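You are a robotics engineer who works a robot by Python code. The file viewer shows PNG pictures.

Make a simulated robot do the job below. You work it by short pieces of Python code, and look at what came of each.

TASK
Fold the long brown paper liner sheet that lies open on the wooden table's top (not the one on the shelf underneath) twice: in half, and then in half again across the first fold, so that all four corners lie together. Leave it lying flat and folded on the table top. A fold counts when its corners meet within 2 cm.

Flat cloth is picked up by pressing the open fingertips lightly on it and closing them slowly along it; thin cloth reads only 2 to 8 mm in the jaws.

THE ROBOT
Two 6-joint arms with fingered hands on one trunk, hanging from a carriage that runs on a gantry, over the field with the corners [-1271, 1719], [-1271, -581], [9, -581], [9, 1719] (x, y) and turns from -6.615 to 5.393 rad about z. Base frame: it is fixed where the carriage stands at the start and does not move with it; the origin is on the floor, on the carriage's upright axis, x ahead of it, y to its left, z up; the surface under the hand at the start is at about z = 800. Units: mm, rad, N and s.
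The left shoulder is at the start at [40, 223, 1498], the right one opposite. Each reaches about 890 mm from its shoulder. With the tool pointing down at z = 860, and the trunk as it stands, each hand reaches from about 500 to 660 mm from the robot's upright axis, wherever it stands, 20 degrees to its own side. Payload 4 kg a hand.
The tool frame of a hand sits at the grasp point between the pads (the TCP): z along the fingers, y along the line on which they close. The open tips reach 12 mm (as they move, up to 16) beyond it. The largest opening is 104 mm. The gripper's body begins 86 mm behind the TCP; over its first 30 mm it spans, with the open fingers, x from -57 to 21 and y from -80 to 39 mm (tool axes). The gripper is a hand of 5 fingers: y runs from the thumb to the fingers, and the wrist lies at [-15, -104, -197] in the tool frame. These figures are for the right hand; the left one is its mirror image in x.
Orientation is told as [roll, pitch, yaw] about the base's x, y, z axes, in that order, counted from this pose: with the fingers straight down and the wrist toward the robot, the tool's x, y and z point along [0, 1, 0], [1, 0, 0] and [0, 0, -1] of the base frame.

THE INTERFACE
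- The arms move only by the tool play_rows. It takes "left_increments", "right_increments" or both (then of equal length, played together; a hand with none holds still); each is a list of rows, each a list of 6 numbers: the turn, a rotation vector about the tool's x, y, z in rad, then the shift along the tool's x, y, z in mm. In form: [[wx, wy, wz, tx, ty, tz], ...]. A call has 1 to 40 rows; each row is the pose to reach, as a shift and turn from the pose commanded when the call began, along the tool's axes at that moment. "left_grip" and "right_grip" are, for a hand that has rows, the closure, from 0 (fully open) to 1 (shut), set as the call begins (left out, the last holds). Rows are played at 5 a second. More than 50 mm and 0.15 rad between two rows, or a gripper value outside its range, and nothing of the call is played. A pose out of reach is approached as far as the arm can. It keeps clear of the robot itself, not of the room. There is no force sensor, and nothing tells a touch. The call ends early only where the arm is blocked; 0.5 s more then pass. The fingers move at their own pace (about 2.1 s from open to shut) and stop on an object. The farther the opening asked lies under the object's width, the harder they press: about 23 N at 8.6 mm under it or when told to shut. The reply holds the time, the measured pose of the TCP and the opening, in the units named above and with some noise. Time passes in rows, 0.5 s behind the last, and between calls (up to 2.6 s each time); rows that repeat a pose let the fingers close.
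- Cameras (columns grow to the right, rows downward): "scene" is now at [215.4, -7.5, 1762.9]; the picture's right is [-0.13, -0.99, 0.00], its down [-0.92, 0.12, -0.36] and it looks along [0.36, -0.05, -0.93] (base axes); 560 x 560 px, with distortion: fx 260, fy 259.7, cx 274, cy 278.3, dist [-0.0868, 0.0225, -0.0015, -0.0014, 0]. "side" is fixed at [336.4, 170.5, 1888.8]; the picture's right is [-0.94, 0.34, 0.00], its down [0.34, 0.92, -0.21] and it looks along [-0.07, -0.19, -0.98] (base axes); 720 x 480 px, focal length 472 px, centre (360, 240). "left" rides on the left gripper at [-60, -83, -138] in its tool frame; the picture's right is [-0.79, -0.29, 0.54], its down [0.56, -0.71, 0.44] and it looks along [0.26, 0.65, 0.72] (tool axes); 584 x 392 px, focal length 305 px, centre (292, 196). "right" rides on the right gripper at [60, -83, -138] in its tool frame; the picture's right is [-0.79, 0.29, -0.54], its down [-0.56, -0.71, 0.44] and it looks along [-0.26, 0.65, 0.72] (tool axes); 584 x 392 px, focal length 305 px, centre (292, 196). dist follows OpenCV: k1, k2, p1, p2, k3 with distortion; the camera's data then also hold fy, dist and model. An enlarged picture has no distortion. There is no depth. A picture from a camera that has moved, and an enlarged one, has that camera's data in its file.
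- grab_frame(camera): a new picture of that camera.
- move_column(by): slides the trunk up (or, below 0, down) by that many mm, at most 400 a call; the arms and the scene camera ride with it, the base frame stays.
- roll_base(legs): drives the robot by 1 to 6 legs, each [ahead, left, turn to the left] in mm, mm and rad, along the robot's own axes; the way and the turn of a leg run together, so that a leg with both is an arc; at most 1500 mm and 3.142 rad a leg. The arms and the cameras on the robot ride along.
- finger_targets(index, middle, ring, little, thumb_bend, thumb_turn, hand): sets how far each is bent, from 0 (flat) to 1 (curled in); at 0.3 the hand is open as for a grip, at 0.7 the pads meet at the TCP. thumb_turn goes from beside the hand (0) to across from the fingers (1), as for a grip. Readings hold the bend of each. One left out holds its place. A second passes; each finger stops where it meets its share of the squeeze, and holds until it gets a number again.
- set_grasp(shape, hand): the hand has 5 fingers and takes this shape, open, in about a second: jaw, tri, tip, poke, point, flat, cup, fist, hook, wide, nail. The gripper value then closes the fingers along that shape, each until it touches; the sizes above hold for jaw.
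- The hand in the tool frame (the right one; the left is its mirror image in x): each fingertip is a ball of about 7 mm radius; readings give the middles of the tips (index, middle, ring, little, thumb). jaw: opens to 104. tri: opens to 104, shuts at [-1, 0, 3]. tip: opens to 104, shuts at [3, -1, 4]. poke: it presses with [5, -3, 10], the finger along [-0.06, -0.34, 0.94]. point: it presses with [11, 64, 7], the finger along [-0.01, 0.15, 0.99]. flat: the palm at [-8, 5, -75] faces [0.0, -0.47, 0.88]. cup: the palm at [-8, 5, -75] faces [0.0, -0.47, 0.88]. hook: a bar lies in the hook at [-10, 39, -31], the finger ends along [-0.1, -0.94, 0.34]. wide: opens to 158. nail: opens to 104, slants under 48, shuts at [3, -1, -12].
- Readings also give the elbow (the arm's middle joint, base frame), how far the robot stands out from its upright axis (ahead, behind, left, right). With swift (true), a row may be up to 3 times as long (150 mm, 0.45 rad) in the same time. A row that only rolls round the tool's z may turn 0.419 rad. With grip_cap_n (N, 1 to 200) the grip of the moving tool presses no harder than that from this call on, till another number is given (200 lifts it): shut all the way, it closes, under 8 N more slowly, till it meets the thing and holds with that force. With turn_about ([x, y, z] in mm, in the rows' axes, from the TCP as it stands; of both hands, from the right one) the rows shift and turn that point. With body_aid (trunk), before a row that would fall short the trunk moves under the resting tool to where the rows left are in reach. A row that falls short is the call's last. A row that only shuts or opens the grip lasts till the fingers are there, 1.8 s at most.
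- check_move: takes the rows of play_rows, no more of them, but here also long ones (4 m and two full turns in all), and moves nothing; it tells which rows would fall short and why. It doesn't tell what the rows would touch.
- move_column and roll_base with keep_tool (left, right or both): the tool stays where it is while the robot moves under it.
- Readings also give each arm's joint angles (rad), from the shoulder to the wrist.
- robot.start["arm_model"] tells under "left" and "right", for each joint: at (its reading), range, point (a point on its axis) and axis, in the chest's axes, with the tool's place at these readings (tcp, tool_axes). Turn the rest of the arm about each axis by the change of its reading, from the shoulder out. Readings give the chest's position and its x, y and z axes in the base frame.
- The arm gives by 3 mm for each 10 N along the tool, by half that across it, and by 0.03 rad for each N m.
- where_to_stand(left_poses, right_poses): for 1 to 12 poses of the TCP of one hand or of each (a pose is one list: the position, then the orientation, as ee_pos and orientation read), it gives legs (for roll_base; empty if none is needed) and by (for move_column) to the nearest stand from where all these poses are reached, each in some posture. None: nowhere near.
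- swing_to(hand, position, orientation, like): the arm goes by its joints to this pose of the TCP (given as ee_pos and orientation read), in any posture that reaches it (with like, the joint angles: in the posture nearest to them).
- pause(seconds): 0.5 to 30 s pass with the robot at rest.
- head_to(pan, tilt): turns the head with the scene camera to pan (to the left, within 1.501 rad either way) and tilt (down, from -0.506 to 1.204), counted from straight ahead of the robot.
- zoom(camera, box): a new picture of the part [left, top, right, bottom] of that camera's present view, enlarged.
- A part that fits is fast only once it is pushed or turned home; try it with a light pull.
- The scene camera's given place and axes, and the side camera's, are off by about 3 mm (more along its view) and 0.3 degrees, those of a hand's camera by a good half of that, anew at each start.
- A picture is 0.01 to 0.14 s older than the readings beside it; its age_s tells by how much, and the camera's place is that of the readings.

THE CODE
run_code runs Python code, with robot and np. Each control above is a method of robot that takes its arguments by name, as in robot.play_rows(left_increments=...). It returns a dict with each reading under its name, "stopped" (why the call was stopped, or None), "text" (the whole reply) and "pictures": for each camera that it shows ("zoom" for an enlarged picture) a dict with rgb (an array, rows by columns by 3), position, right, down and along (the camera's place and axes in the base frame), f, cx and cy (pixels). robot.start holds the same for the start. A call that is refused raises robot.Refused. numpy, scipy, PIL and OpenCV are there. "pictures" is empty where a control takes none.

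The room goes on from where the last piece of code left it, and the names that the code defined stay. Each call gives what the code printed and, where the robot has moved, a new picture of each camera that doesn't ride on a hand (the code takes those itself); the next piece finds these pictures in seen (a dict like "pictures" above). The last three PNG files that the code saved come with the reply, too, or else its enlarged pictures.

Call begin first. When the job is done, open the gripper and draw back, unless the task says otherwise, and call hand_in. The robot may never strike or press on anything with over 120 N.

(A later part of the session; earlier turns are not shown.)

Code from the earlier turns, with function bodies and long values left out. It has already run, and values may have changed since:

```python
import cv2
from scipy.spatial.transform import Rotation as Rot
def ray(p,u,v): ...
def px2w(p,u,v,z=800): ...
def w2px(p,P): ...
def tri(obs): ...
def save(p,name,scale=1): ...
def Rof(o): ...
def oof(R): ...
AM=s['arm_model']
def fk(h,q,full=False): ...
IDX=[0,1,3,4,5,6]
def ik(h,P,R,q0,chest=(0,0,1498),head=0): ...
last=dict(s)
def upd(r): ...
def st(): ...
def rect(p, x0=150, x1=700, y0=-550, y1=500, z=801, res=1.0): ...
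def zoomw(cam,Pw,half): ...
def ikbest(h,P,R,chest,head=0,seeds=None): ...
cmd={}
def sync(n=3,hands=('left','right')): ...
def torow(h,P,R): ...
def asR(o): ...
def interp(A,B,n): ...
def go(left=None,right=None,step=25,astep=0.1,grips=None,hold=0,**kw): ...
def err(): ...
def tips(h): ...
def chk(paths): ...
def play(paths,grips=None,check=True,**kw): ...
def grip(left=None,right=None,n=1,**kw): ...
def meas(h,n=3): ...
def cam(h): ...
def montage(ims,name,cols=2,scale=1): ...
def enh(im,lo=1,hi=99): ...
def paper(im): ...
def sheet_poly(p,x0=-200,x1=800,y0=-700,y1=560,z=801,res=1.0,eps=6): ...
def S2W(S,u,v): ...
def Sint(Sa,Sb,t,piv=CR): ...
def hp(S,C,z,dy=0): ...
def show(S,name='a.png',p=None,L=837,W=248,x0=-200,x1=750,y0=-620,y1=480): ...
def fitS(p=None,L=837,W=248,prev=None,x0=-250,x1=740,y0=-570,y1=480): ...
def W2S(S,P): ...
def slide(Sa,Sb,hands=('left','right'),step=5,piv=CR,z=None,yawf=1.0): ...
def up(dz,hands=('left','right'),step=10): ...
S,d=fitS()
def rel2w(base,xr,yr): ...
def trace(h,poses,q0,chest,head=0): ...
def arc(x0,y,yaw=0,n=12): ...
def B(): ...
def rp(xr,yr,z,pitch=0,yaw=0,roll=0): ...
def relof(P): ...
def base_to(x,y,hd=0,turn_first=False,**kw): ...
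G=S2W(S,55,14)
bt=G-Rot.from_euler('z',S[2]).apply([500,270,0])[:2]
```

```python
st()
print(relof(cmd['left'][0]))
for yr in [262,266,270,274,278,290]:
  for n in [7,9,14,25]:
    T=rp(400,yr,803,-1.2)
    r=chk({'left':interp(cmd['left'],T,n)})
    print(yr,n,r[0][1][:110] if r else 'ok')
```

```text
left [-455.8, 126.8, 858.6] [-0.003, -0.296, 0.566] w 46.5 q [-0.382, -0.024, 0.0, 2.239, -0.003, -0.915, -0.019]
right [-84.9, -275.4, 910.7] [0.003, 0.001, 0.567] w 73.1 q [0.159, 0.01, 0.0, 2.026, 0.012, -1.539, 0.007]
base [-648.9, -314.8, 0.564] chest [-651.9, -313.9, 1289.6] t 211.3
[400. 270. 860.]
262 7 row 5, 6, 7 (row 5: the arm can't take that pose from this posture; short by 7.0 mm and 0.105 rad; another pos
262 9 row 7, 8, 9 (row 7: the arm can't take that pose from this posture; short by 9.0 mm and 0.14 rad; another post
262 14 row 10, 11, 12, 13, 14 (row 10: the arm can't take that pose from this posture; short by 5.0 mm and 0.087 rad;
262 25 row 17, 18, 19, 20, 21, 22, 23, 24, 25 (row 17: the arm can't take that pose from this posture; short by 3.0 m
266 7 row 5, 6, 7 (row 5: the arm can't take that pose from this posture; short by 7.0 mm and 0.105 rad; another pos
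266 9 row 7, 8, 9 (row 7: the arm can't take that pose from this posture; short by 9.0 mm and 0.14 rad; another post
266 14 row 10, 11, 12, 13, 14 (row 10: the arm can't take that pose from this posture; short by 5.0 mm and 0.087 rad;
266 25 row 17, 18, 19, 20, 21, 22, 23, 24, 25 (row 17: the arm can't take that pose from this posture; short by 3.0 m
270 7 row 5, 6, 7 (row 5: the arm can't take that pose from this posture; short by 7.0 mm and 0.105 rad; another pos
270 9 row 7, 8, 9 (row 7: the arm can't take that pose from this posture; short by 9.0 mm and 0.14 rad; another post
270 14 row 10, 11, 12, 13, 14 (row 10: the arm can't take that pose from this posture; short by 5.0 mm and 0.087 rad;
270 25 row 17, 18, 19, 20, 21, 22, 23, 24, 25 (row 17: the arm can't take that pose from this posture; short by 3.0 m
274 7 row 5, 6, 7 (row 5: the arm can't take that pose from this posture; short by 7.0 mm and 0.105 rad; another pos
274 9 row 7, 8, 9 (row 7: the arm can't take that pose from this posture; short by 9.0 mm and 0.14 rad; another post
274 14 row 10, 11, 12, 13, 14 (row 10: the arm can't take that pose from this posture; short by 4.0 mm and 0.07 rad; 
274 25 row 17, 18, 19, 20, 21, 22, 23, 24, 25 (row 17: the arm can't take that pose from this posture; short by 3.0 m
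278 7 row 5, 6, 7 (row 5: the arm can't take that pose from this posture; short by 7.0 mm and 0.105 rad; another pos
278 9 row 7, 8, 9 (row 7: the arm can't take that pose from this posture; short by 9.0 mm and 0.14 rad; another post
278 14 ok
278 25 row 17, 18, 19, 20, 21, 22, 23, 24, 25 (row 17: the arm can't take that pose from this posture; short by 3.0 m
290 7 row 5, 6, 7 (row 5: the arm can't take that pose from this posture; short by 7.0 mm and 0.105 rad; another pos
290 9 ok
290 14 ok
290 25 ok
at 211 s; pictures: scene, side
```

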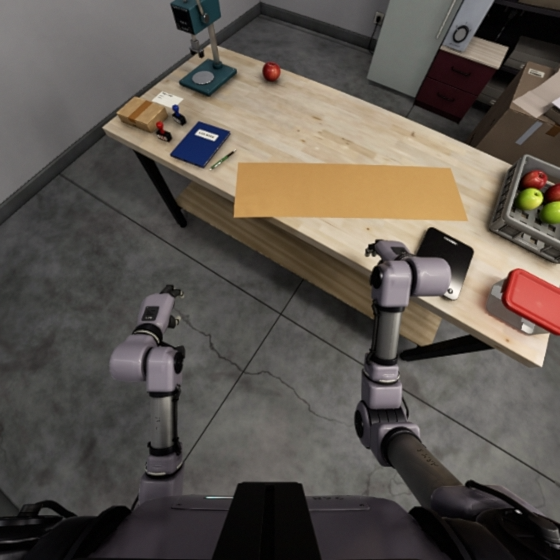

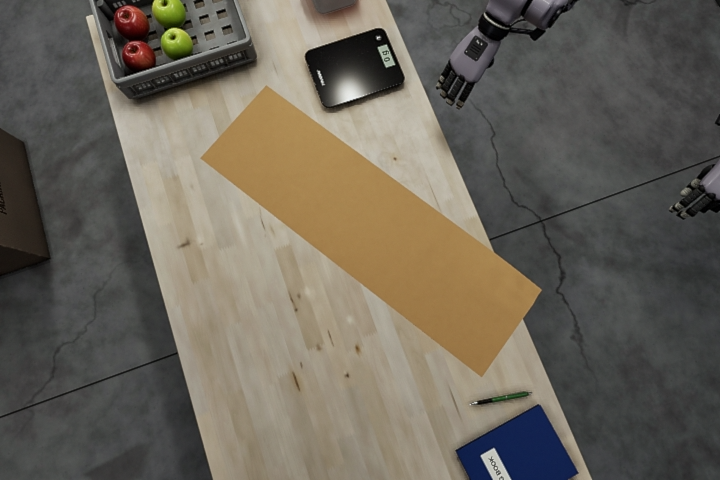

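```python
def rv(a,t):
    K=np.array([[0,-a[2],a[1]],[a[2],0,-a[0]],[-a[1],a[0],0]]); return np.eye(3)+np.sin(t)*K+(1-np.cos(t))*K@K
MM={h:(np.array(AM[h]['point']),np.array([np.array(a)/max(np.linalg.norm(a),1e-9) for a in AM[h]['axis']]),np.array(AM[h]['at']),np.array(AM[h]['tcp']),np.array(AM[h]['tool_axes']).T,np.array(AM[h]['range'])[IDX]) for h in('left','right')}
def fkj(h,q):
    pt,ax,at,tcp,ta,_=MM[h]; R=np.eye(3);t=np.zeros(3);ps=[];As=[]
    for i in IDX:
        ps.append(R@pt[i]+t);As.append(R@ax[i]); Ri=rv(ax[i],q[i]-at[i]); t=R@(pt[i]-Ri@pt[i])+t;R=R@Ri
    P=R@tcp+t; ps=np.array(ps);As=np.array(As)
    return P,R@ta,np.vstack([np.cross(As,P-ps).T/300,As.T]),ps
def ikn(h,P,R,q0,it=25):
    q=np.array(q0,float)
    for k in range(it):
        p,r,J,ps=fkj(h,q); D=R@r.T
        w=0.5*np.array([D[2,1]-D[1,2],D[0,2]-D[2,0],D[1,0]-D[0,1]])
        e=np.r_[(P-p)/300,w]
        if np.linalg.norm(e)<1e-3: break
        dq=J.T@np.linalg.solve(J@J.T+1e-4*np.eye(6),e); q[IDX]+=dq*min(1,0.3/np.abs(dq).max())
    rg=MM[h][5]; x=q[IDX]
    return q,np.linalg.norm(e),np.linalg.svd(J,compute_uv=False)[-1],min((x-rg[:,0]).min(),(rg[:,1]-x).min()),ps
def Rflip(th,psi):  # th: slope of the sheet at the pinch (0 = level), psi: turn of the hand in the sheet's plane
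    return Rot.from_euler('y',th).as_matrix()@Rot.from_euler('z',psi).as_matrix()@Rof([0,-np.pi/2,0])
def flippath(x0,y,psi,n=20,th0=0.35,th1=2.1):
    return [(np.array([x0+110-110*np.cos(th),y,802+110*np.sin(th)]),Rflip(max(th0,th),psi)) for th in np.linspace(th1,0,n)]
res=[]
for cz in [1400,1300,1200,1120]:
  for yr in [200,270,340,410]:
    for x0 in [340,420,500]:
      for psi in [-0.9,-0.6,-0.3,0,0.3,0.6,0.9]:
        q=np.array([0.5,0.2,0,1.4,0,-1.5,0]);L=[]
        for P,R in flippath(x0,yr,psi):
            q,e,sv,m,ps=ikn('left',P-[0,0,cz],R,q,40 if not L else 12); L.append((e,sv,m,q[1],ps[2,2]+cz))
            if e>5e-3 or m<0: break
        L=np.array(L)
        if len(L)==20 and L[:,0].max()<5e-3 and L[:,2].min()>0: res.append((L[:,1].min(),cz,yr,x0,psi,L[:,2].min(),L[:,3].min(),L[:,4].min(),q.round(2)))
res.sort(key=lambda r:-r[0])
for r in res[:40]: print(np.round(r[:8],2),r[8])
```

```text
[   0.26 1300.    270.    420.      0.9     0.02   -0.38  956.06] [-0.11 -0.09  0.    0.91 -2.51 -1.4   2.28]
[   0.25 1300.    340.    420.      0.9     0.2    -0.2   955.09] [-0.13  0.04  0.    0.95 -2.42 -1.34  2.33]
[   0.25 1120.    410.    500.      0.9     0.38   -0.02  778.03] [-0.12  0.21  0.    1.52 -2.04 -0.92  1.86]
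[   0.25 1200.    410.    420.      0.9     0.38   -0.02  854.74] [-0.29  0.21  0.    1.42 -2.17 -1.09  2.11]
[   0.25 1300.    410.    420.      0.9     0.39   -0.01  954.95] [-0.13  0.16  0.    0.93 -2.33 -1.3   2.4 ]
[   0.25 1300.    410.    340.      0.9     0.38   -0.02  954.59] [-0.33  0.18  0.    1.09 -2.31 -1.34  2.41]
[   0.24 1200.    340.    500.      0.9     0.2    -0.2   854.57] [-0.07  0.03  0.    1.25 -2.32 -1.07  2.06]
[   0.24 1120.    410.    420.      0.9     0.28   -0.03  774.91] [-0.35  0.25  0.    1.71 -2.01 -0.99  1.87]
[   0.24 1200.    410.    500.      0.9     0.39   -0.01  857.57] [-0.07  0.18  0.    1.23 -2.21 -1.05  2.11]
[   0.24 1200.    410.    340.      0.9     0.31   -0.03  854.94] [-0.51  0.23  0.    1.56 -2.16 -1.17  2.15]
[   0.24 1120.    340.    500.      0.9     0.15   -0.25  774.58] [-0.12  0.03  0.    1.55 -2.21 -0.91  1.83]
[   0.24 1300.    340.    340.      0.9     0.14   -0.26  965.38] [-0.34  0.04  0.    1.11 -2.42 -1.37  2.35]
[   0.23 1200.    340.    420.      0.9     0.12   -0.28  861.31] [-0.29  0.04  0.    1.45 -2.32 -1.09  2.07]
[   0.22 1200.    270.    500.      0.9     0.02   -0.39  856.95] [-0.06 -0.11  0.    1.22 -2.45 -1.12  2.03]
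[   0.21 1120.    410.    340.      0.9     0.12   -0.04  774.96] [-0.59  0.29  0.    1.85 -2.01 -1.09  1.93]
[   0.21 1120.    340.    420.      0.9     0.04   -0.36  782.72] [-0.35  0.04  0.    1.74 -2.22 -0.94  1.86]
[   0.2  1200.    340.    340.      0.9     0.01   -0.4   880.03] [-0.51  0.05  0.    1.59 -2.34 -1.15  2.13]
[   0.19 1200.    410.    420.      0.6     0.26    0.07  861.09] [-0.4   0.37  0.    1.52 -2.19 -0.92  2.39]
[   0.19 1120.    410.    420.      0.6     0.11    0.07  785.25] [-0.47  0.45  0.    1.79 -1.95 -0.85  2.13]
[   0.19 1120.    410.    500.      0.6     0.33    0.05  783.25] [-0.23  0.38  0.    1.63 -1.99 -0.73  2.11]
[   0.18 1300.    410.    340.      0.6     0.32    0.08  958.3 ] [-0.44  0.3   0.    1.18 -2.4  -1.19  2.68]
[   0.18 1300.    410.    420.      0.6     0.34    0.06  958.29] [-0.24  0.28  0.    1.07 -2.44 -1.11  2.66]
[   0.18 1300.    200.    420.     -0.9     0.17    0.21  975.83] [-0.02  0.35  0.    0.97  2.66 -1.36 -2.06]
[   0.18 1200.    410.    340.      0.6     0.09    0.09  863.04] [-0.62  0.4   0.    1.62 -2.18 -1.05  2.43]
[   0.18 1200.    410.    500.      0.6     0.45    0.05  860.87] [-0.18  0.32  0.    1.35 -2.25 -0.84  2.39]
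[   0.17 1300.    340.    420.      0.6     0.28   -0.12  956.89] [-0.25  0.15  0.    1.12 -2.52 -1.11  2.58]
[   0.17 1200.    200.    500.     -0.9     0.22    0.17  884.7 ] [ 0.01  0.41  0.    1.32  2.63 -1.04 -1.83]
[   0.17 1200.    270.    500.     -0.9     0.09    0.29  904.96] [ 0.06  0.53  0.    1.16  2.74 -1.17 -1.83]
[   0.17 1300.    270.    420.     -0.9     0.09    0.34  992.41] [ 0.07  0.45  0.    0.75  2.71 -1.52 -2.03]
[   0.17 1200.    340.    500.      0.6     0.27   -0.13  854.63] [-0.18  0.16  0.    1.41 -2.35 -0.83  2.32]
[   0.16 1200.    270.    500.      0.6     0.03   -0.37  855.98] [-0.18 -0.01  0.    1.42 -2.49 -0.84  2.28]
[   0.16 1300.    270.    420.      0.6     0.04   -0.36  959.01] [-0.25  0.    0.    1.13 -2.62 -1.14  2.52]
[   0.16 1120.    340.    500.      0.6     0.24   -0.16  774.74] [-0.22  0.18  0.    1.68 -2.14 -0.69  2.05]
[   0.16 1300.    340.    340.      0.6     0.23   -0.17  959.47] [-0.45  0.16  0.    1.24 -2.51 -1.18  2.61]
[   0.16 1200.    340.    420.      0.6     0.22   -0.18  860.19] [-0.4   0.19  0.    1.57 -2.34 -0.89  2.33]
[   0.14 1120.    340.    420.      0.6     0.09   -0.24  783.52] [-0.45  0.22  0.    1.85 -2.14 -0.77  2.08]
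[   0.13 1120.    200.    500.     -0.9     0.19    0.18  817.31] [-0.06  0.52  0.    1.64  2.67 -0.8  -1.7 ]
[   0.13 1400.    340.    340.      0.6     0.14   -0.11 1056.68] [-0.1   0.12  0.    0.45 -2.62 -1.56  2.86]
[   0.12 1200.    410.    420.      0.3     0.15    0.17  893.41] [-0.47  0.55  0.    1.53 -2.28 -0.84  2.77]
[   0.12 1200.    340.    340.      0.6     0.1    -0.26  865.38] [-0.61  0.21  0.    1.68 -2.35 -0.99  2.38]
at 211 s; pictures: none, as the robot has not moved
```

```python
def evalpath(h,poses,cz,q0=None):
    q=np.array([0.5,0.2,0,1.4,0,-1.5,0]) if q0 is None else np.array(q0,float);L=[];Q=[]
    for P,R in poses:
        q,e,sv,m,ps=ikn(h,P-[0,0,cz],R,q,40 if not L else 12); L.append((e,sv,m,q[1],ps[2,2]+cz,ps[4,2]+cz));Q.append(q)
    return np.array(L),np.array(Q)
res=[]
for cz in [1300,1220,1140]:
  for yr in [300,370,440,510]:
    for x0 in [360,440,520]:
      for yaw in [0.3,0.556,0.8]:
        Rz=Rot.from_euler('z',yaw).as_matrix()
        ps=[(np.array([x0,yr,0])+Rz@P,Rz@R) for P,R in flippath(0,0,0)]
        L,Q=evalpath('left',ps,cz)
        if L[:,0].max()<5e-3 and L[:,2].min()>0: res.append((L[:,1].min(),cz,yr,x0,yaw,L[:,2].min(),L[:,3].min(),L[:,4].min(),Q[-1].round(2)))
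res.sort(key=lambda r:-r[0])
for r in res[:25]: print(np.round(r[:8],2),r[8])
```

```text
[   0.28 1220.    370.    440.      0.8     0.13    0.03  875.2 ] [-0.25  0.09  0.    1.4  -2.15 -1.05  2.3 ]
[   0.28 1300.    300.    440.      0.8     0.24   -0.16  955.25] [-0.12 -0.05  0.    1.   -2.37 -1.26  2.49]
[   0.28 1300.    370.    360.      0.8     0.21    0.09  966.55] [-0.34  0.09  0.    1.18 -2.26 -1.24  2.57]
[   0.27 1220.    300.    440.      0.8     0.03   -0.24  879.88] [-0.25 -0.08  0.    1.4  -2.31 -1.07  2.28]
[   0.27 1300.    300.    360.      0.8     0.11   -0.19  954.92] [-0.33 -0.06  0.    1.18 -2.39 -1.28  2.53]
[   0.26 1300.    370.    440.      0.8     0.33    0.06  955.96] [-0.13  0.08  0.    1.02 -2.27 -1.2   2.54]
[   0.24 1300.    440.    360.      0.8     0.31    0.23  973.59] [-0.34  0.23  0.    1.15 -2.16 -1.21  2.63]
[   0.22 1300.    440.    360.      0.56    0.15    0.34  990.02] [-0.4   0.34  0.    1.17 -2.3  -1.12  2.85]
[   0.21 1140.    300.    520.      0.8     0.09   -0.25  796.33] [-0.07 -0.1   0.    1.48 -2.19 -0.92  2.03]
[   0.21 1220.    370.    440.      0.56    0.17    0.15  879.99] [-0.33  0.23  0.    1.47 -2.24 -0.89  2.51]
[   0.21 1140.    440.    440.      0.8     0.08    0.3   814.55] [-0.31  0.3   0.    1.66 -1.83 -0.97  2.09]
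[   0.2  1300.    370.    440.      0.56    0.26    0.16  960.37] [-0.21  0.19  0.    1.1  -2.41 -1.05  2.74]
[   0.2  1300.    370.    360.      0.56    0.2     0.2   977.73] [-0.41  0.2   0.    1.24 -2.39 -1.12  2.76]
[   0.2  1220.    370.    360.      0.8     0.02    0.05  882.58] [-0.47  0.1   0.    1.55 -2.16 -1.1   2.35]
[   0.2  1220.    370.    360.      0.56    0.01    0.23  900.43] [-0.55  0.25  0.    1.59 -2.23 -0.98  2.56]
[   0.19 1300.    300.    440.      0.56    0.29   -0.1   955.61] [-0.21  0.05  0.    1.12 -2.5  -1.08  2.67]
[   0.19 1220.    440.    440.      0.8     0.25    0.25  889.45] [-0.25  0.25  0.    1.36 -2.02 -1.04  2.36]
[   0.19 1220.    300.    520.      0.8     0.22   -0.18  875.88] [-0.02 -0.07  0.    1.18 -2.28 -1.07  2.26]
[   0.18 1220.    300.    440.      0.56    0.09   -0.18  878.48] [-0.33  0.05  0.    1.49 -2.38 -0.89  2.47]
[   0.18 1300.    300.    360.      0.56    0.12   -0.11  955.34] [-0.41  0.05  0.    1.26 -2.51 -1.13  2.71]
[   0.18 1140.    440.    440.      0.56    0.11    0.48  847.79] [-0.41  0.48  0.    1.68 -1.87 -0.85  2.33]
[   0.18 1300.    510.    360.      0.8     0.27    0.36  984.52] [-0.32  0.36  0.    1.06 -2.08 -1.19  2.73]
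[   0.17 1220.    440.    440.      0.56    0.27    0.39  909.5 ] [-0.33  0.39  0.    1.4  -2.12 -0.91  2.6 ]
[   0.14 1220.    440.    440.      0.3     0.08    0.39  936.61] [-0.38  0.55  0.    1.39 -2.3  -0.85  2.92]
[   0.13 1300.    440.    440.      0.8     0.39    0.21  962.31] [-0.12  0.21  0.    0.98 -2.19 -1.16  2.61]
at 211 s; pictures: none, as the robot has not moved
```

```python
go(right=rp(480,-290,980))
go(left=rp(430,370,900,-0.1,0.556))
base_to(-640,-200,0,turn_first=True)
def Rg(a,th,psi=0): return Rot.from_euler('z',a).as_matrix()@Rflip(th,psi)
S,d=fitS(); print(S,d)
go(left=(rp(430,370,803)[0],Rg(S[2],0.35)),astep=0.07); err(); st()
base_to(-520,-215,0)
Gp=np.r_[S2W(S,55,14),802]
dv=np.array([np.cos(S[2]),np.sin(S[2]),0])
go(left=(Gp-70*dv,Rg(S[2],0.35)),step=12); err(); st()
print(tips('left'))
pl=cam('left'); save(pl,'l.png',1.5)
save(zoomw('side',Gp,60),'a.png'); save(zoomw('scene',Gp,60),'b.png')
```

```text
[-98.675 206.718   0.559] (836.12646484375, 247.6155242919922)
left cmd [-208.321  164.181  803.   ] d [ 0.621  0.319 -0.1  ] rot [0.003 0.002 0.001] w 46.5
right cmd [-157.3 -495.9  981. ] d [-0.1 -0.   0. ] rot [-0. -0.  0.] w 73.1
left [-207.7, 164.5, 802.9] [0.01, -1.221, 0.55] w 46.5 q [-0.265, 0.187, 0.0, 1.185, -2.384, -1.042, 2.7]
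right [-157.4, -495.9, 981.0] [0.003, -0.001, -0.004] w 73.1 q [0.227, 0.126, 0.0, 2.196, 0.119, -1.772, 0.079]
base [-640.9, -202.8, -0.007] chest [-636.6, -198.6, 1290.1] t 223.1
left cmd [-117.013  130.398  802.   ] d [-0.887 -1.698  1.6  ] rot [ 0.001  0.004 -0.001] w 46.5
right cmd [ -33.133 -504.3    980.6  ] d [0.033 0.1   0.   ] rot [ 0.  0. -0.] w 73.1
left [-117.9, 128.7, 803.6] [0.007, -1.218, 0.551] w 46.5 q [-0.342, 0.138, 0.0, 1.253, -2.423, -1.061, 2.686]
right [-33.1, -504.2, 980.6] [0.003, 0.0, 0.004] w 73.1 q [0.227, 0.126, 0.0, 2.196, 0.12, -1.772, 0.079]
base [-514.3, -209.9, 0.0] chest [-513.4, -212.3, 1289.9] t 227.7
[[-101.732  129.511  831.3  ]
 [-111.076  144.311  830.206]
 [-177.808  121.594  816.304]
 [-192.323  131.992  814.91 ]
 [-124.179  124.398  773.684]]
at 228 s; pictures: scene, side, l.png, a.png, b.png
```

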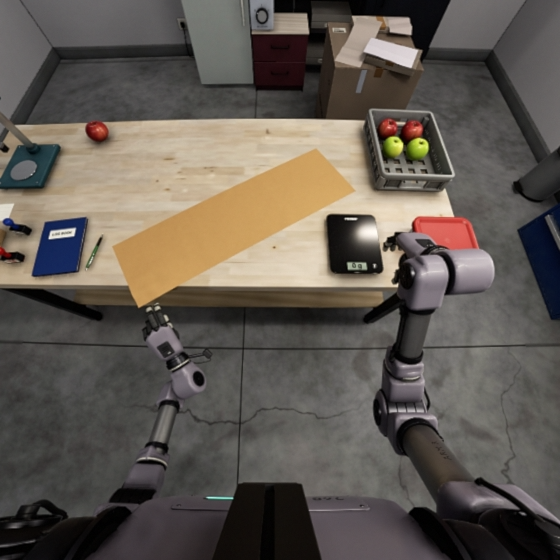

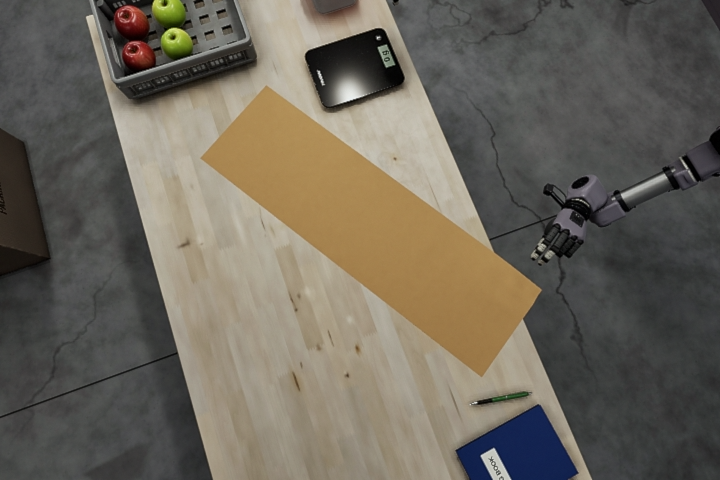

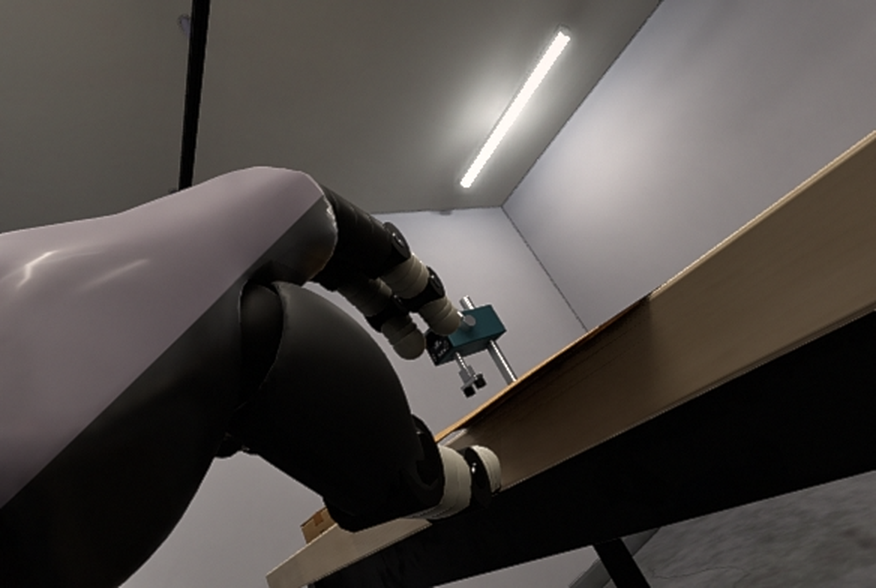

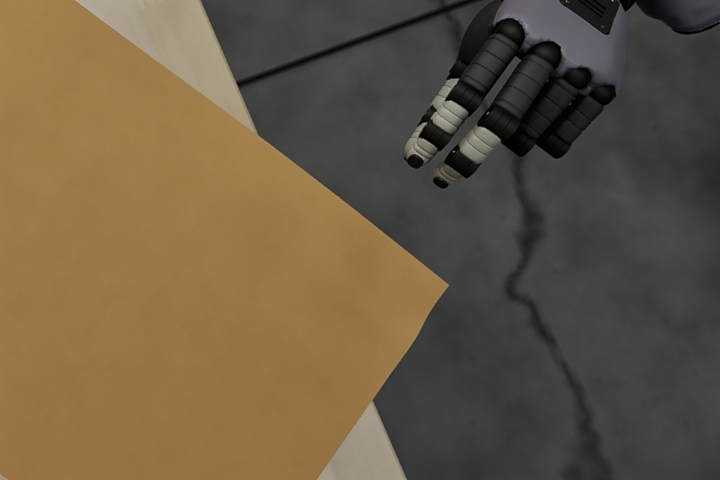

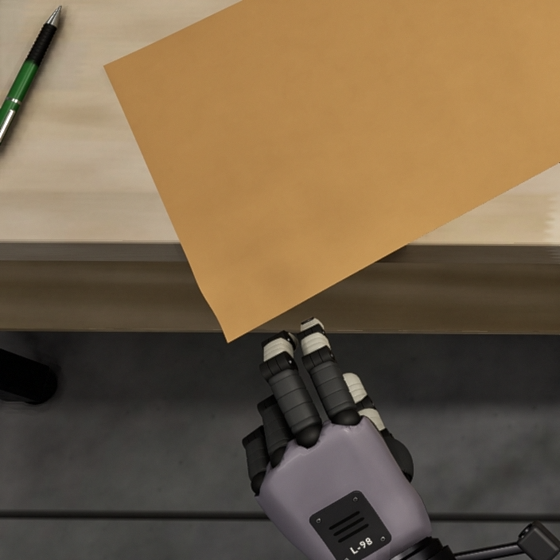

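```python
go(left=(Gp+[0,0,-1],None),step=7); err()
ims=[cam('left')]
grip(left=0.8,n=2); ims.append(cam('left')); print(tips('left'),last['left_gripper_width'])
grip(left=1.0,n=8,grip_cap_n=6); ims.append(cam('left')); print(tips('left'),last['left_gripper_width'],last['left_fingertips'])
upd(robot.pause(seconds=1)); ims.append(cam('left')); print(last['left_gripper_width'],last['left_fingertips'])
montage(ims,'l.png')
save(zoomw('side',Gp,60),'a.png'); save(zoomw('scene',Gp,60),'b.png')
```

```text
left cmd [-57.653 167.498 801.   ] d [-0.347 -1.698 -1.   ] rot [ 0.001  0.004 -0.001] w 46.5
right cmd [ -33.133 -504.3    980.6  ] d [-0.067 -0.1    0.   ] rot [ 0.  0. -0.] w 73.1
[[ -46.052  164.644  813.699]
 [ -55.772  178.85   814.65 ]
 [-118.403  158.42   813.193]
 [-132.423  168.892  811.31 ]
 [ -61.646  163.137  783.716]] 21.5
[[ -50.783  163.268  802.235]
 [ -57.605  177.522  801.627]
 [-126.013  154.92   818.28 ]
 [-138.749  165.823  818.042]
 [ -58.018  165.512  788.833]] 0.1 [[-5.8, 3.8, 3.8], [9.9, 3.8, 5.7], [27.1, -4.8, -65.7], [43.1, -6.8, -70.3], [-0.1, -10.5, 3.8]]
0.1 [[-5.8, 3.8, 3.8], [9.9, 3.8, 5.7], [27.1, -4.2, -64.8], [43.1, -6.8, -70.3], [-0.1, -10.5, 3.8]]
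at 236 s; pictures: scene, side, l.png, a.png, b.png
```

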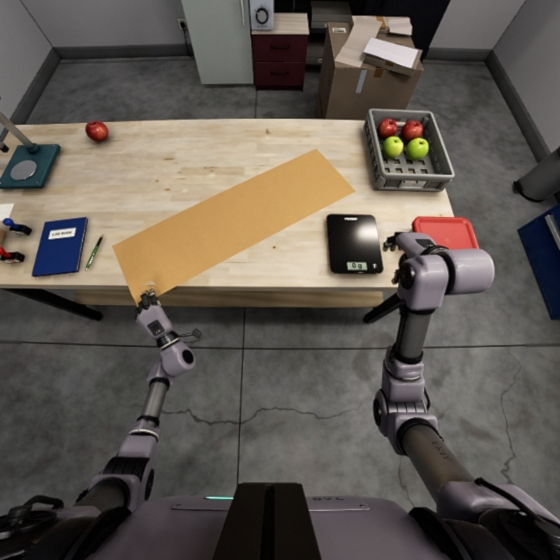

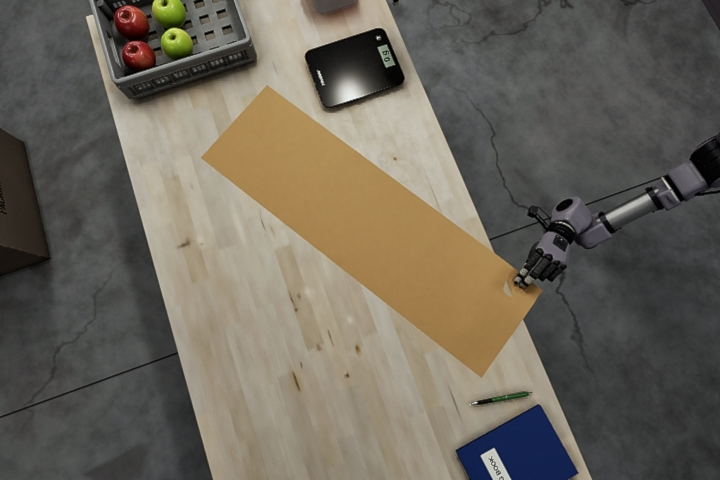

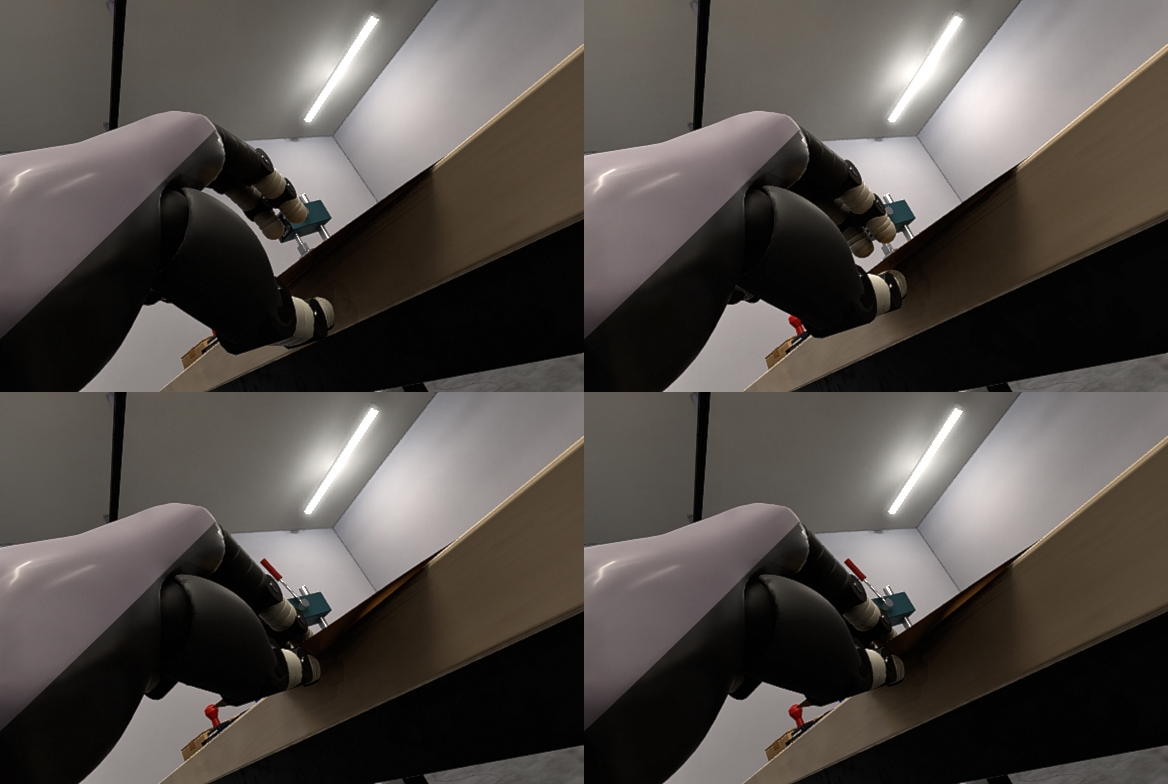

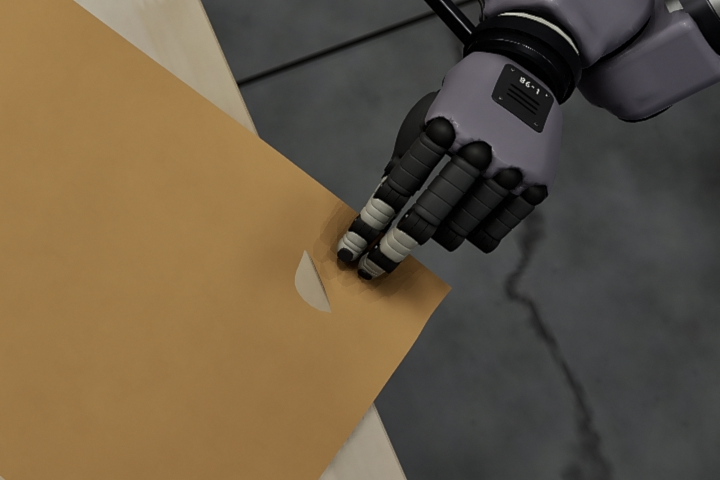

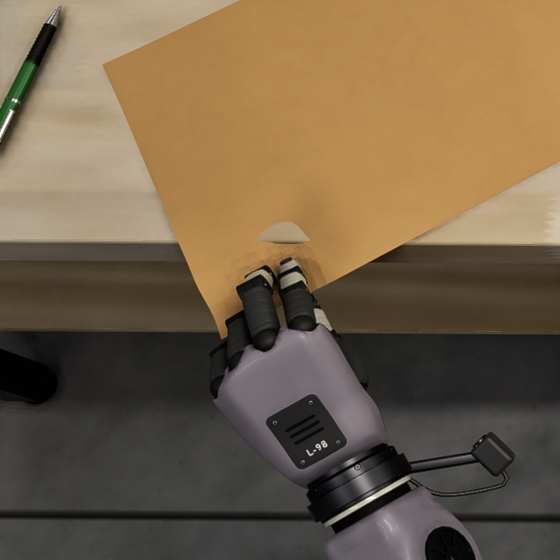

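```python
def arcL(th,r=110): 
    return (np.r_[S2W(S,55,14+r-r*np.cos(th)),807+r*np.sin(th)],Rg(S[2],max(0.35,th)))
go(left=arcL(0),step=3)
play({'left':[arcL(t) for t in np.linspace(0,0.45,10)[1:]]}); err(); print(last['left_fingertips'])
save(cam('left'),'l.png',1.5)
save(zoomw('side',[180,0,800],190),'a.png'); save(zoomw('scene',[180,0,800],130),'b.png')
```

```text
left cmd [-48.367 173.302 854.846] d [ 0.467 -0.502  0.354] rot [0.002 0.005 0.005] w 0.1
right cmd [ -33.133 -504.3    980.6  ] d [ 0.033 -0.1    0.   ] rot [ 0.  0. -0.] w 73.1
[[-5.8, 3.8, 5.6], [9.9, 3.8, 5.7], [27.1, -4.2, -64.8], [43.1, -6.8, -70.3], [-0.1, -10.5, 3.8]]
at 239 s; pictures: scene, side, l.png, a.png, b.png
```

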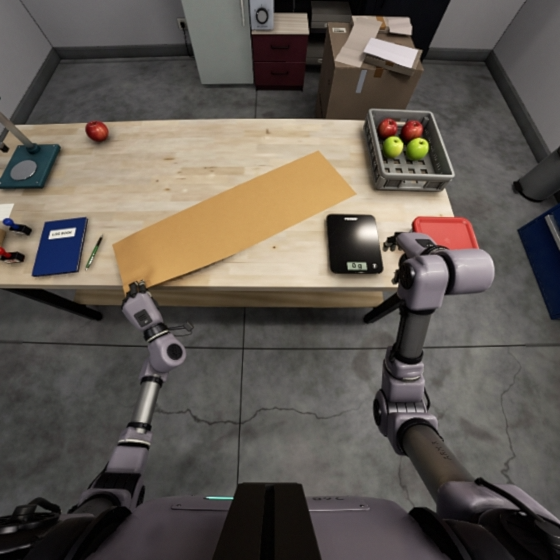

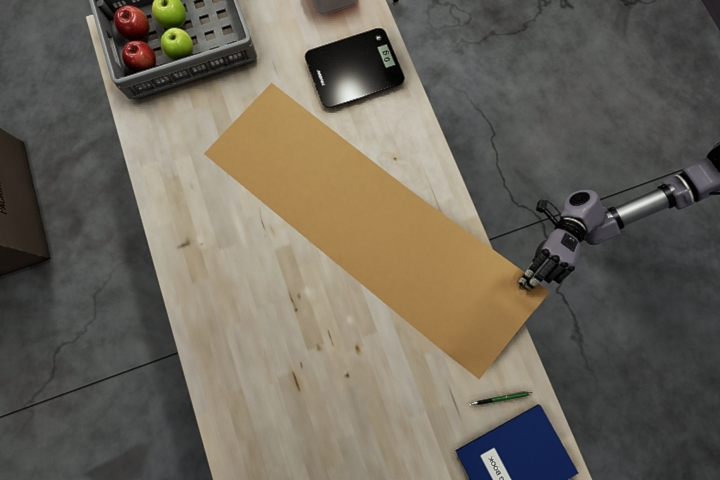

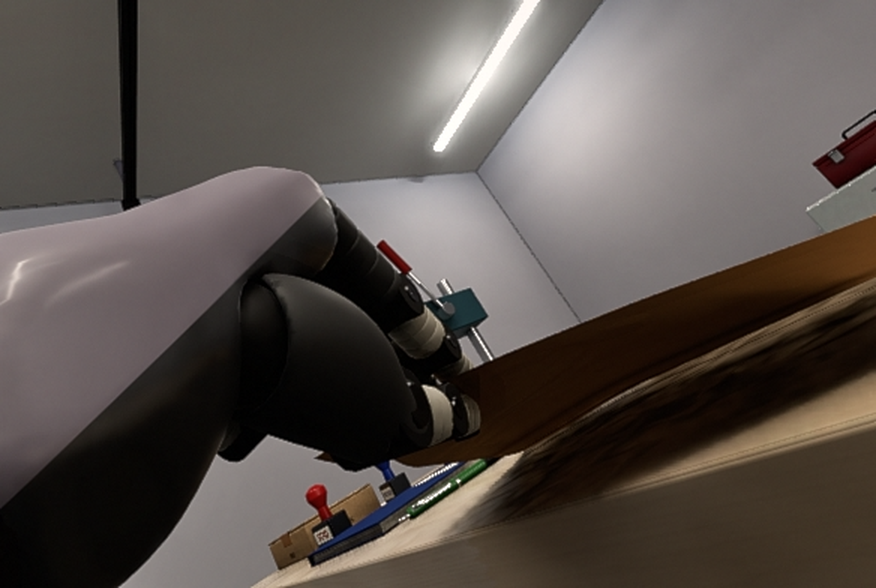

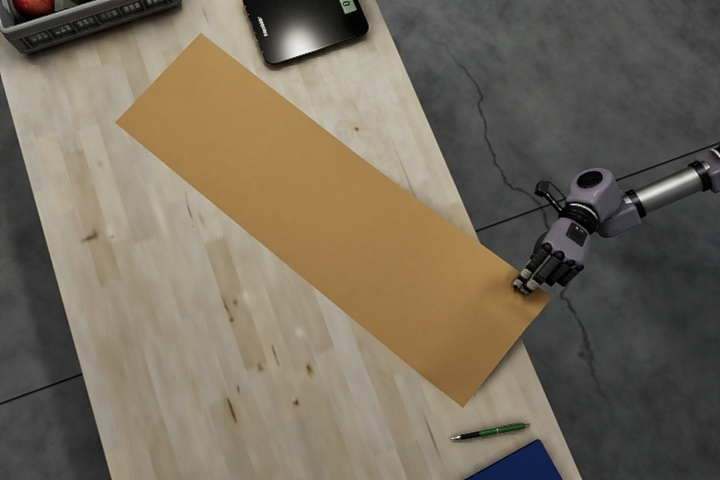

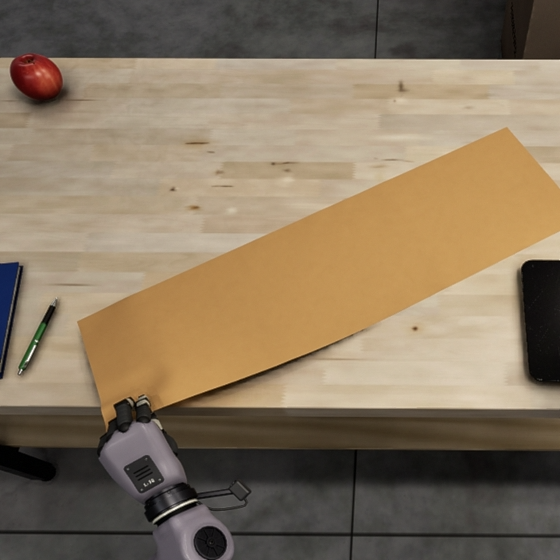

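```python
def projN(p,Pw):
    Pw=np.asarray(Pw,float)-p['position']
    c=np.stack([Pw@p['right'],Pw@p['down'],Pw@p['along']],-1)
    x=c[...,0]/c[...,2];y=c[...,1]/c[...,2]
    if 'dist' in p and p['dist'] is not None:
        k1,k2,p1,p2,k3=p['dist'];r2=x*x+y*y;g=1+k1*r2+k2*r2**2+k3*r2**3
        x,y=x*g+2*p1*x*y+p2*(r2+2*x*x),y*g+p1*(r2+2*y*y)+2*p2*x*y
    return np.stack([x*p['f']+p['cx'],y*p.get('fy',p['f'])+p['cy']],-1)
def bigmask(p,P=None):
    m=paper(p['rgb']).astype(np.uint8); m=cv2.morphologyEx(m,cv2.MORPH_OPEN,np.ones((3,3),np.uint8))
    n,lab,stt,_=cv2.connectedComponentsWithStats(m)
    k=1+np.argmax(stt[1:,4]); return (lab==k).astype(np.uint8)
from scipy.ndimage import map_coordinates
def edge3d(pA,pB,every=12,zr=(790,1080)):
    mA,mB=bigmask(pA),bigmask(pB)
    sd=cv2.distanceTransform(mB,cv2.DIST_L2,5)-cv2.distanceTransform(1-mB,cv2.DIST_L2,5)
    c=max(cv2.findContours(mA,cv2.RETR_EXTERNAL,cv2.CHAIN_APPROX_NONE)[0],key=len)[:,0][::every]
    zs=np.arange(zr[0],zr[1],1.0); out=[]
    for u,v in c:
        o,d=ray(pA,u,v); Ps=o+d*((zs-o[2])/d[2])[:,None]; uv=projN(pB,Ps)
        f=map_coordinates(sd,[uv[:,1],uv[:,0]],order=1,cval=np.nan)
        i=np.where(f[:-1]*f[1:]<0)[0]
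        out.append((Ps[np.argmin(abs(zs-801))],[Ps[k] for k in i]))
    return out
def lifted(H,sl,dirn=0.5,u0=55,v0=14,k=0.6,ell=230):
    dd=k*H*H/ell
    P=np.r_[S2W(S,u0+dd*np.sin(dirn),v0+dd*np.cos(dirn)),807+H]
    ax=Rot.from_euler('z',S[2]-dirn).apply([0,1,0])
    return P,Rot.from_rotvec(ax*sl).as_matrix()@Rg(S[2],0.08)
S=np.array([-101,209,0.545])
go(left=lifted(55,0.42),step=4,astep=0.04)
play({'left':[lifted(H,0.42+(H-55)*0.006) for H in np.linspace(55,105,9)[1:]]}); err(); st()
pA=zoomw('side',[180,0,800],190); pB=zoomw('scene',[200,-60,800],150)
for P8,sol in edge3d(pA,pB,16):
    u,v=W2S(S,P8)
    if v<90: print(np.round([u,v]),[np.round(np.r_[W2S(S,P),P[2]-801]) for P in sol])
save(cam('left'),'l.png',1.5); save(pA,'a.png'); save(pB,'b.png')
```

```text
left cmd [-31.783 170.52  912.   ] d [ 0.783 -0.72   1.3  ] rot [ 0.002 -0.001  0.006] w 0.1
right cmd [ -33.133 -504.3    980.6  ] d [0.133 0.1   0.   ] rot [ 0.  0. -0.] w 73.1
left [-31.0, 169.8, 913.3] [0.463, -0.781, 0.103] w 0.1 q [-0.269, 0.192, 0.0, 1.784, -1.314, -0.503, 1.215]
right [-33.0, -504.2, 980.6] [0.003, 0.0, 0.004] w 73.1 q [0.227, 0.126, 0.0, 2.196, 0.119, -1.772, 0.079]
base [-514.3, -209.9, 0.0] chest [-513.4, -212.3, 1289.9] t 242.6
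[829.  -2.] [array([823.,   2.,  12.])]
[829.  43.] [array([823.,  46.,  12.])]
[831.  86.] [array([827.,  88.,   8.])]
[-12.  84.] [array([ 3., 99., 60.]), array([ 12., 107.,  93.])]
[-14.  46.] [array([10., 72., 95.]), array([ 13.,  76., 107.])]
[-16.   7.] []
[ 6. -9.] [array([ 40.,  40., 146.]), array([ 50.,  54., 188.])]
[28.  4.] [array([ 57.,  49., 139.]), array([ 73.,  73., 213.])]
[45. 18.] [array([ 68.,  54., 118.]), array([ 85.,  80., 202.])]
[63.  2.] [array([73., 20., 55.]), array([76., 25., 72.]), array([76., 25., 73.]), array([76., 26., 75.]), array([ 84.,  40., 119.]), array([101.,  71., 213.])]
[91. -9.] [array([100.,  12.,  63.]), array([125.,  64., 220.])]
[127.  -9.] [array([132.,   6.,  47.]), array([153.,  64., 218.])]
[162.  -8.] [array([166.,   9.,  49.]), array([181.,  64., 216.])]
[199.  -8.] [array([201.,   6.,  41.]), array([211.,  64., 216.])]
[234.  -6.] [array([235.,   5.,  33.]), array([239.,  65., 215.])]
[272.  -6.] [array([271.,   2.,  23.]), array([269.,  64., 213.])]
[309.  -6.] [array([308.,  -1.,  16.]), array([299.,  65., 213.])]
[346.  -4.] [array([345.,  -2.,   8.]), array([329.,  66., 212.])]
[383.  -3.] [array([383.,  -2.,   1.]), array([359.,  66., 210.])]
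[421.  -3.] [array([422.,  -4.,  -3.]), array([390.,  66., 209.])]
[459.  -1.] [array([460.,  -3.,  -5.]), array([421.,  67., 209.])]
[498.  -1.] [array([500.,  -3.,  -6.]), array([453.,  67., 208.])]
[538.  -1.] [array([540.,  -3.,  -7.]), array([485.,  67., 207.])]
[578.  -1.] [array([581.,  -4., -10.]), array([517.,  67., 207.])]
[619.  -2.] [array([622.,  -5.,  -7.]), array([551.,  66., 207.])]
[660.  -2.] [array([663.,  -5.,  -9.]), array([584.,  65., 206.])]
[701.  -2.] [array([704.,  -5.,  -9.]), array([617.,  65., 206.])]
[744.  -4.] [array([747.,  -6.,  -8.]), array([651.,  64., 207.])]
[785.  -4.] [array([789.,  -6.,  -8.]), array([701.,  54., 174.])]
[827.  -4.] [array([832.,  -6.,  -9.]), array([818.,   2.,  18.])]
at 243 s; pictures: scene, side, l.png, a.png, b.png
```

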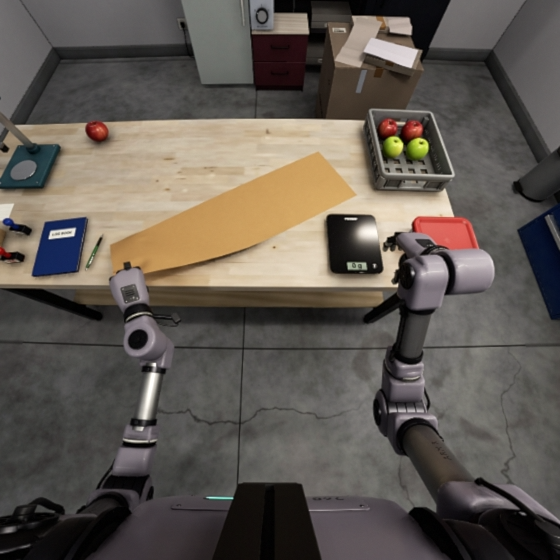

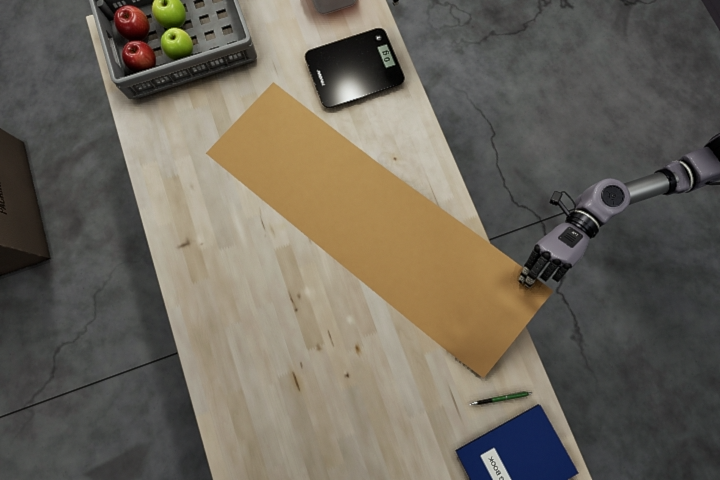

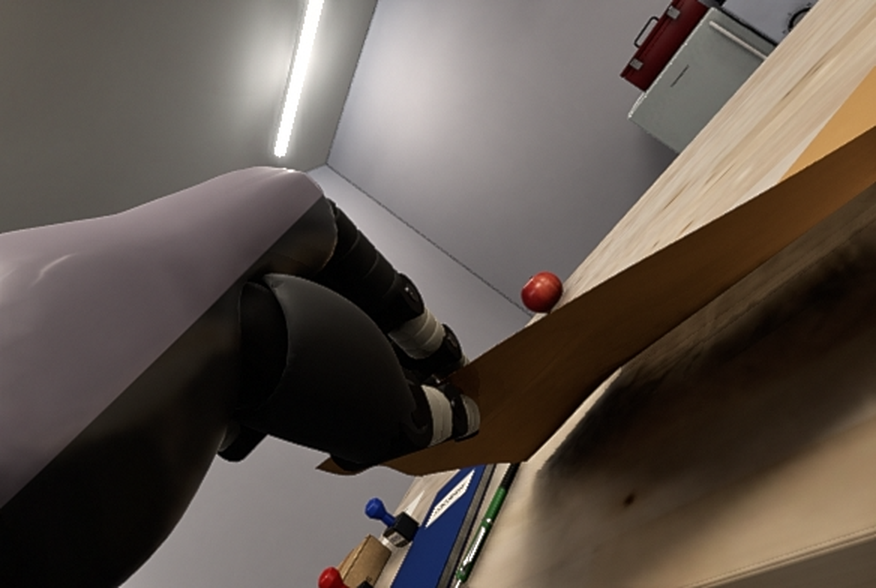

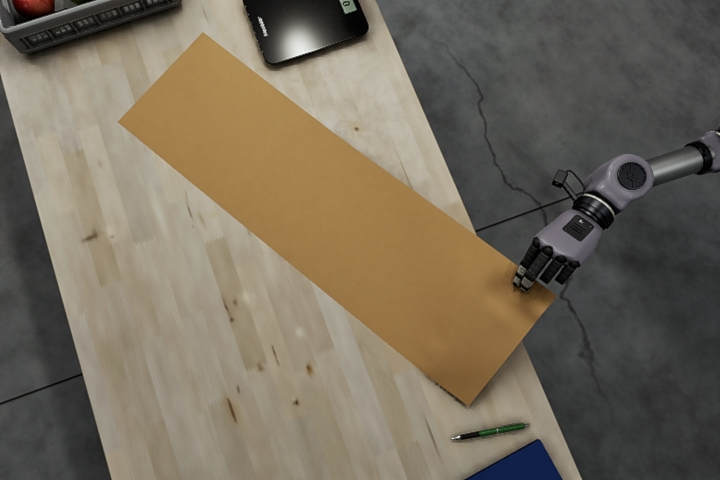

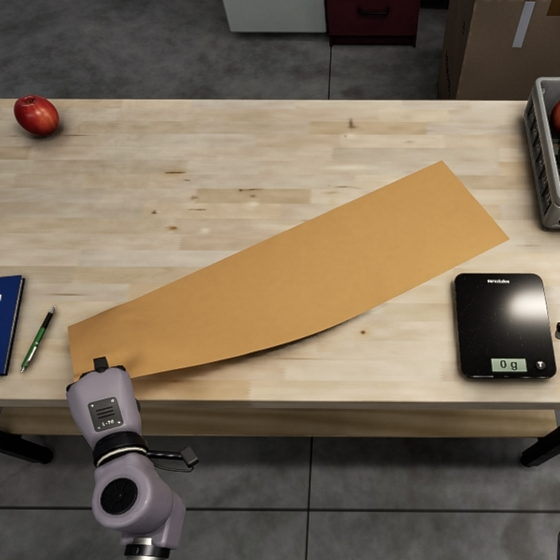

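```python
def simseq(h,seq,q0=None,verbose=True):
    # seq: list of (base(x,y,hd), chest z, P, R) key frames
    q=np.array(last[h+'_joint angles'] if q0 is None else q0,float); out=[]
    for A,Bk in zip(seq[:-1],seq[1:]):
        L=[]
        for t,(P,R) in zip(np.arange(1,13)/12,interp((np.array(A[2],float),A[3]),(np.array(Bk[2],float),Bk[3]),12)):
            b=np.array(A[0])*(1-t)+np.array(Bk[0])*t; cz=A[1]*(1-t)+Bk[1]*t
            Rb=Rot.from_euler('z',b[2]).as_matrix(); c=np.array([b[0],b[1],cz])
            q,e,sv,m,ps=ikn(h,Rb.T@(P-c),Rb.T@R,q,15); L.append((e,sv,m,q[1]))
        L=np.array(L)
        if verbose: print(h,'err %.3f sv %.2f marg %.2f q1min %.2f'%(L[:,0].max(),L[:,1].min(),L[:,2].min(),L[:,3].min()),q.round(2),'elbow',(Rb@ps[2]+c).round(),'j5',(Rb@ps[4]+c).round())
    return q
# guard threshold seen earlier
q=np.array([-0.382,-0.024,0,2.239,0,-0.915,0])
for i,(P,R) in enumerate(interp((np.array([400,270,860.]),Rof([0,-0.3,0])),(np.array([400,270,803.]),Rof([0,-1.2,0])),25)):
    q,e,sv,m,ps=ikn('left',P-[0,0,1290],R,q)
    if 12<i<19: print(i+1,round(sv,3),q.round(2))
b0=B(); a=S[2]; b1=[*S2W(S,215,-690),a]; b2=[*S2W(S,380,-690),a]; print(b1,b2)
cL=cmd['left']
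simseq('left',[(b0,1290,*cL),(b0,1190,*cL),([b1[0],b1[1],0],1190,*cL),(b1,1190,*cL),(b2,1190,*cL)])
def RR(u,v,z,pitch=-0.6,psi=0): return (np.r_[S2W(S,u,v),z],Rot.from_euler('z',S[2]+psi).as_matrix()@Rof([0,pitch,0]))
pk=rp(600,-280,980,-0.6)
q=simseq('right',[(b0,1290,*cmd['right']),(b0,1290,*pk),(b0,1190,*pk)])
Rb=Rot.from_euler('z',a).as_matrix(); pk1=(np.r_[rel2w(b1,600,-280),980],Rb@Rof([0,-0.6,0]))
simseq('right',[(b1,1190,*pk1),(b1,1190,*RR(345,-20,834,psi=0.2)),(b1,1190,*RR(345,40,834,psi=0.2)),(b1,1190,*RR(535,40,880)),(b2,1190,*RR(700,40,880))],q)
for uv in [(413,218),(467,218),(478,246)]: print(px2w(seen['scene'],*uv,z=925))
```

```text
14 0.052 [-0.55  0.01  0.    1.99  0.33  0.01 -0.32]
15 0.052 [-0.56  0.05  0.    2.02  0.69  0.04 -0.65]
16 0.012 [-0.58  0.2   0.    2.07  1.49  0.1  -1.31]
17 0.022 [-0.58  0.12  0.    2.06  1.19  0.06 -1.08]
18 0.016 [-0.58  0.17  0.    2.08  1.49  0.09 -1.34]
19 0.019 [-0.58  0.1   0.    2.06  1.19  0.05 -1.1 ]
[np.float64(-579.5779411800951), np.float64(-332.56084996593086), np.float64(0.545)] [np.float64(-494.03895624684975), np.float64(-473.6568529447184), np.float64(0.545)]
left err 0.001 sv 0.17 marg 0.40 q1min 0.12 [-0.21  0.12  0.    2.11 -0.82 -0.67  0.56] elbow [-514.   56.  850.] j5 [-227.   77.  969.]
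left err 0.000 sv 0.21 marg 0.42 q1min 0.18 [-0.08  0.58  0.    1.8  -0.68 -0.62  0.93] elbow [-532.   79.  900.] j5 [-227.   77.  969.]
left err 0.000 sv 0.21 marg 0.11 q1min -0.29 [ 0.44 -0.29  0.    1.45 -0.17 -0.41 -0.43] elbow [-466. -119.  905.] j5 [-227.   77.  969.]
left err 0.001 sv 0.22 marg 0.14 q1min -0.26 [ 0.44  0.12  0.    1.52  0.31 -0.48 -0.5 ] elbow [-450. -137.  893.] j5 [-227.   77.  969.]
right err 0.001 sv 0.28 marg 0.30 q1min 0.04 [ 0.15  0.04  0.    1.95  0.02 -0.85  0.02] elbow [-395. -446.  954.] j5 [-112. -505. 1084.]
right err 0.000 sv 0.37 marg 0.41 q1min 0.04 [ 0.31  0.04  0.    2.1   0.03 -1.17  0.02] elbow [-340. -448.  872.] j5 [-112. -505. 1084.]
right err 0.000 sv 0.36 marg 0.13 q1min -0.27 [ 0.32 -0.27  0.    1.58  0.04 -0.68 -0.31] elbow [-365. -356.  884.] j5 [ -74. -241.  938.]
right err 0.000 sv 0.30 marg 0.14 q1min -0.26 [ 0.49 -0.22  0.    1.31  0.05 -0.58 -0.25] elbow [-310. -342.  909.] j5 [ -23. -210.  938.]
right err 0.001 sv 0.31 marg 0.21 q1min -0.20 [ 0.51  0.12  0.    1.42  0.14 -0.68 -0.03] elbow [-244. -437.  906.] j5 [  49. -343.  984.]
right err 0.001 sv 0.35 marg 0.52 q1min 0.12 [ 0.51  0.12  0.    1.42  0.14 -0.68 -0.03] elbow [-158. -578.  906.] j5 [ 135. -484.  984.]
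[ 138.669 -620.277  925.   ]
[ 143.472 -793.359  925.   ]
[  48.025 -799.869  925.   ]
at 243 s; pictures: none, as the robot has not moved
```

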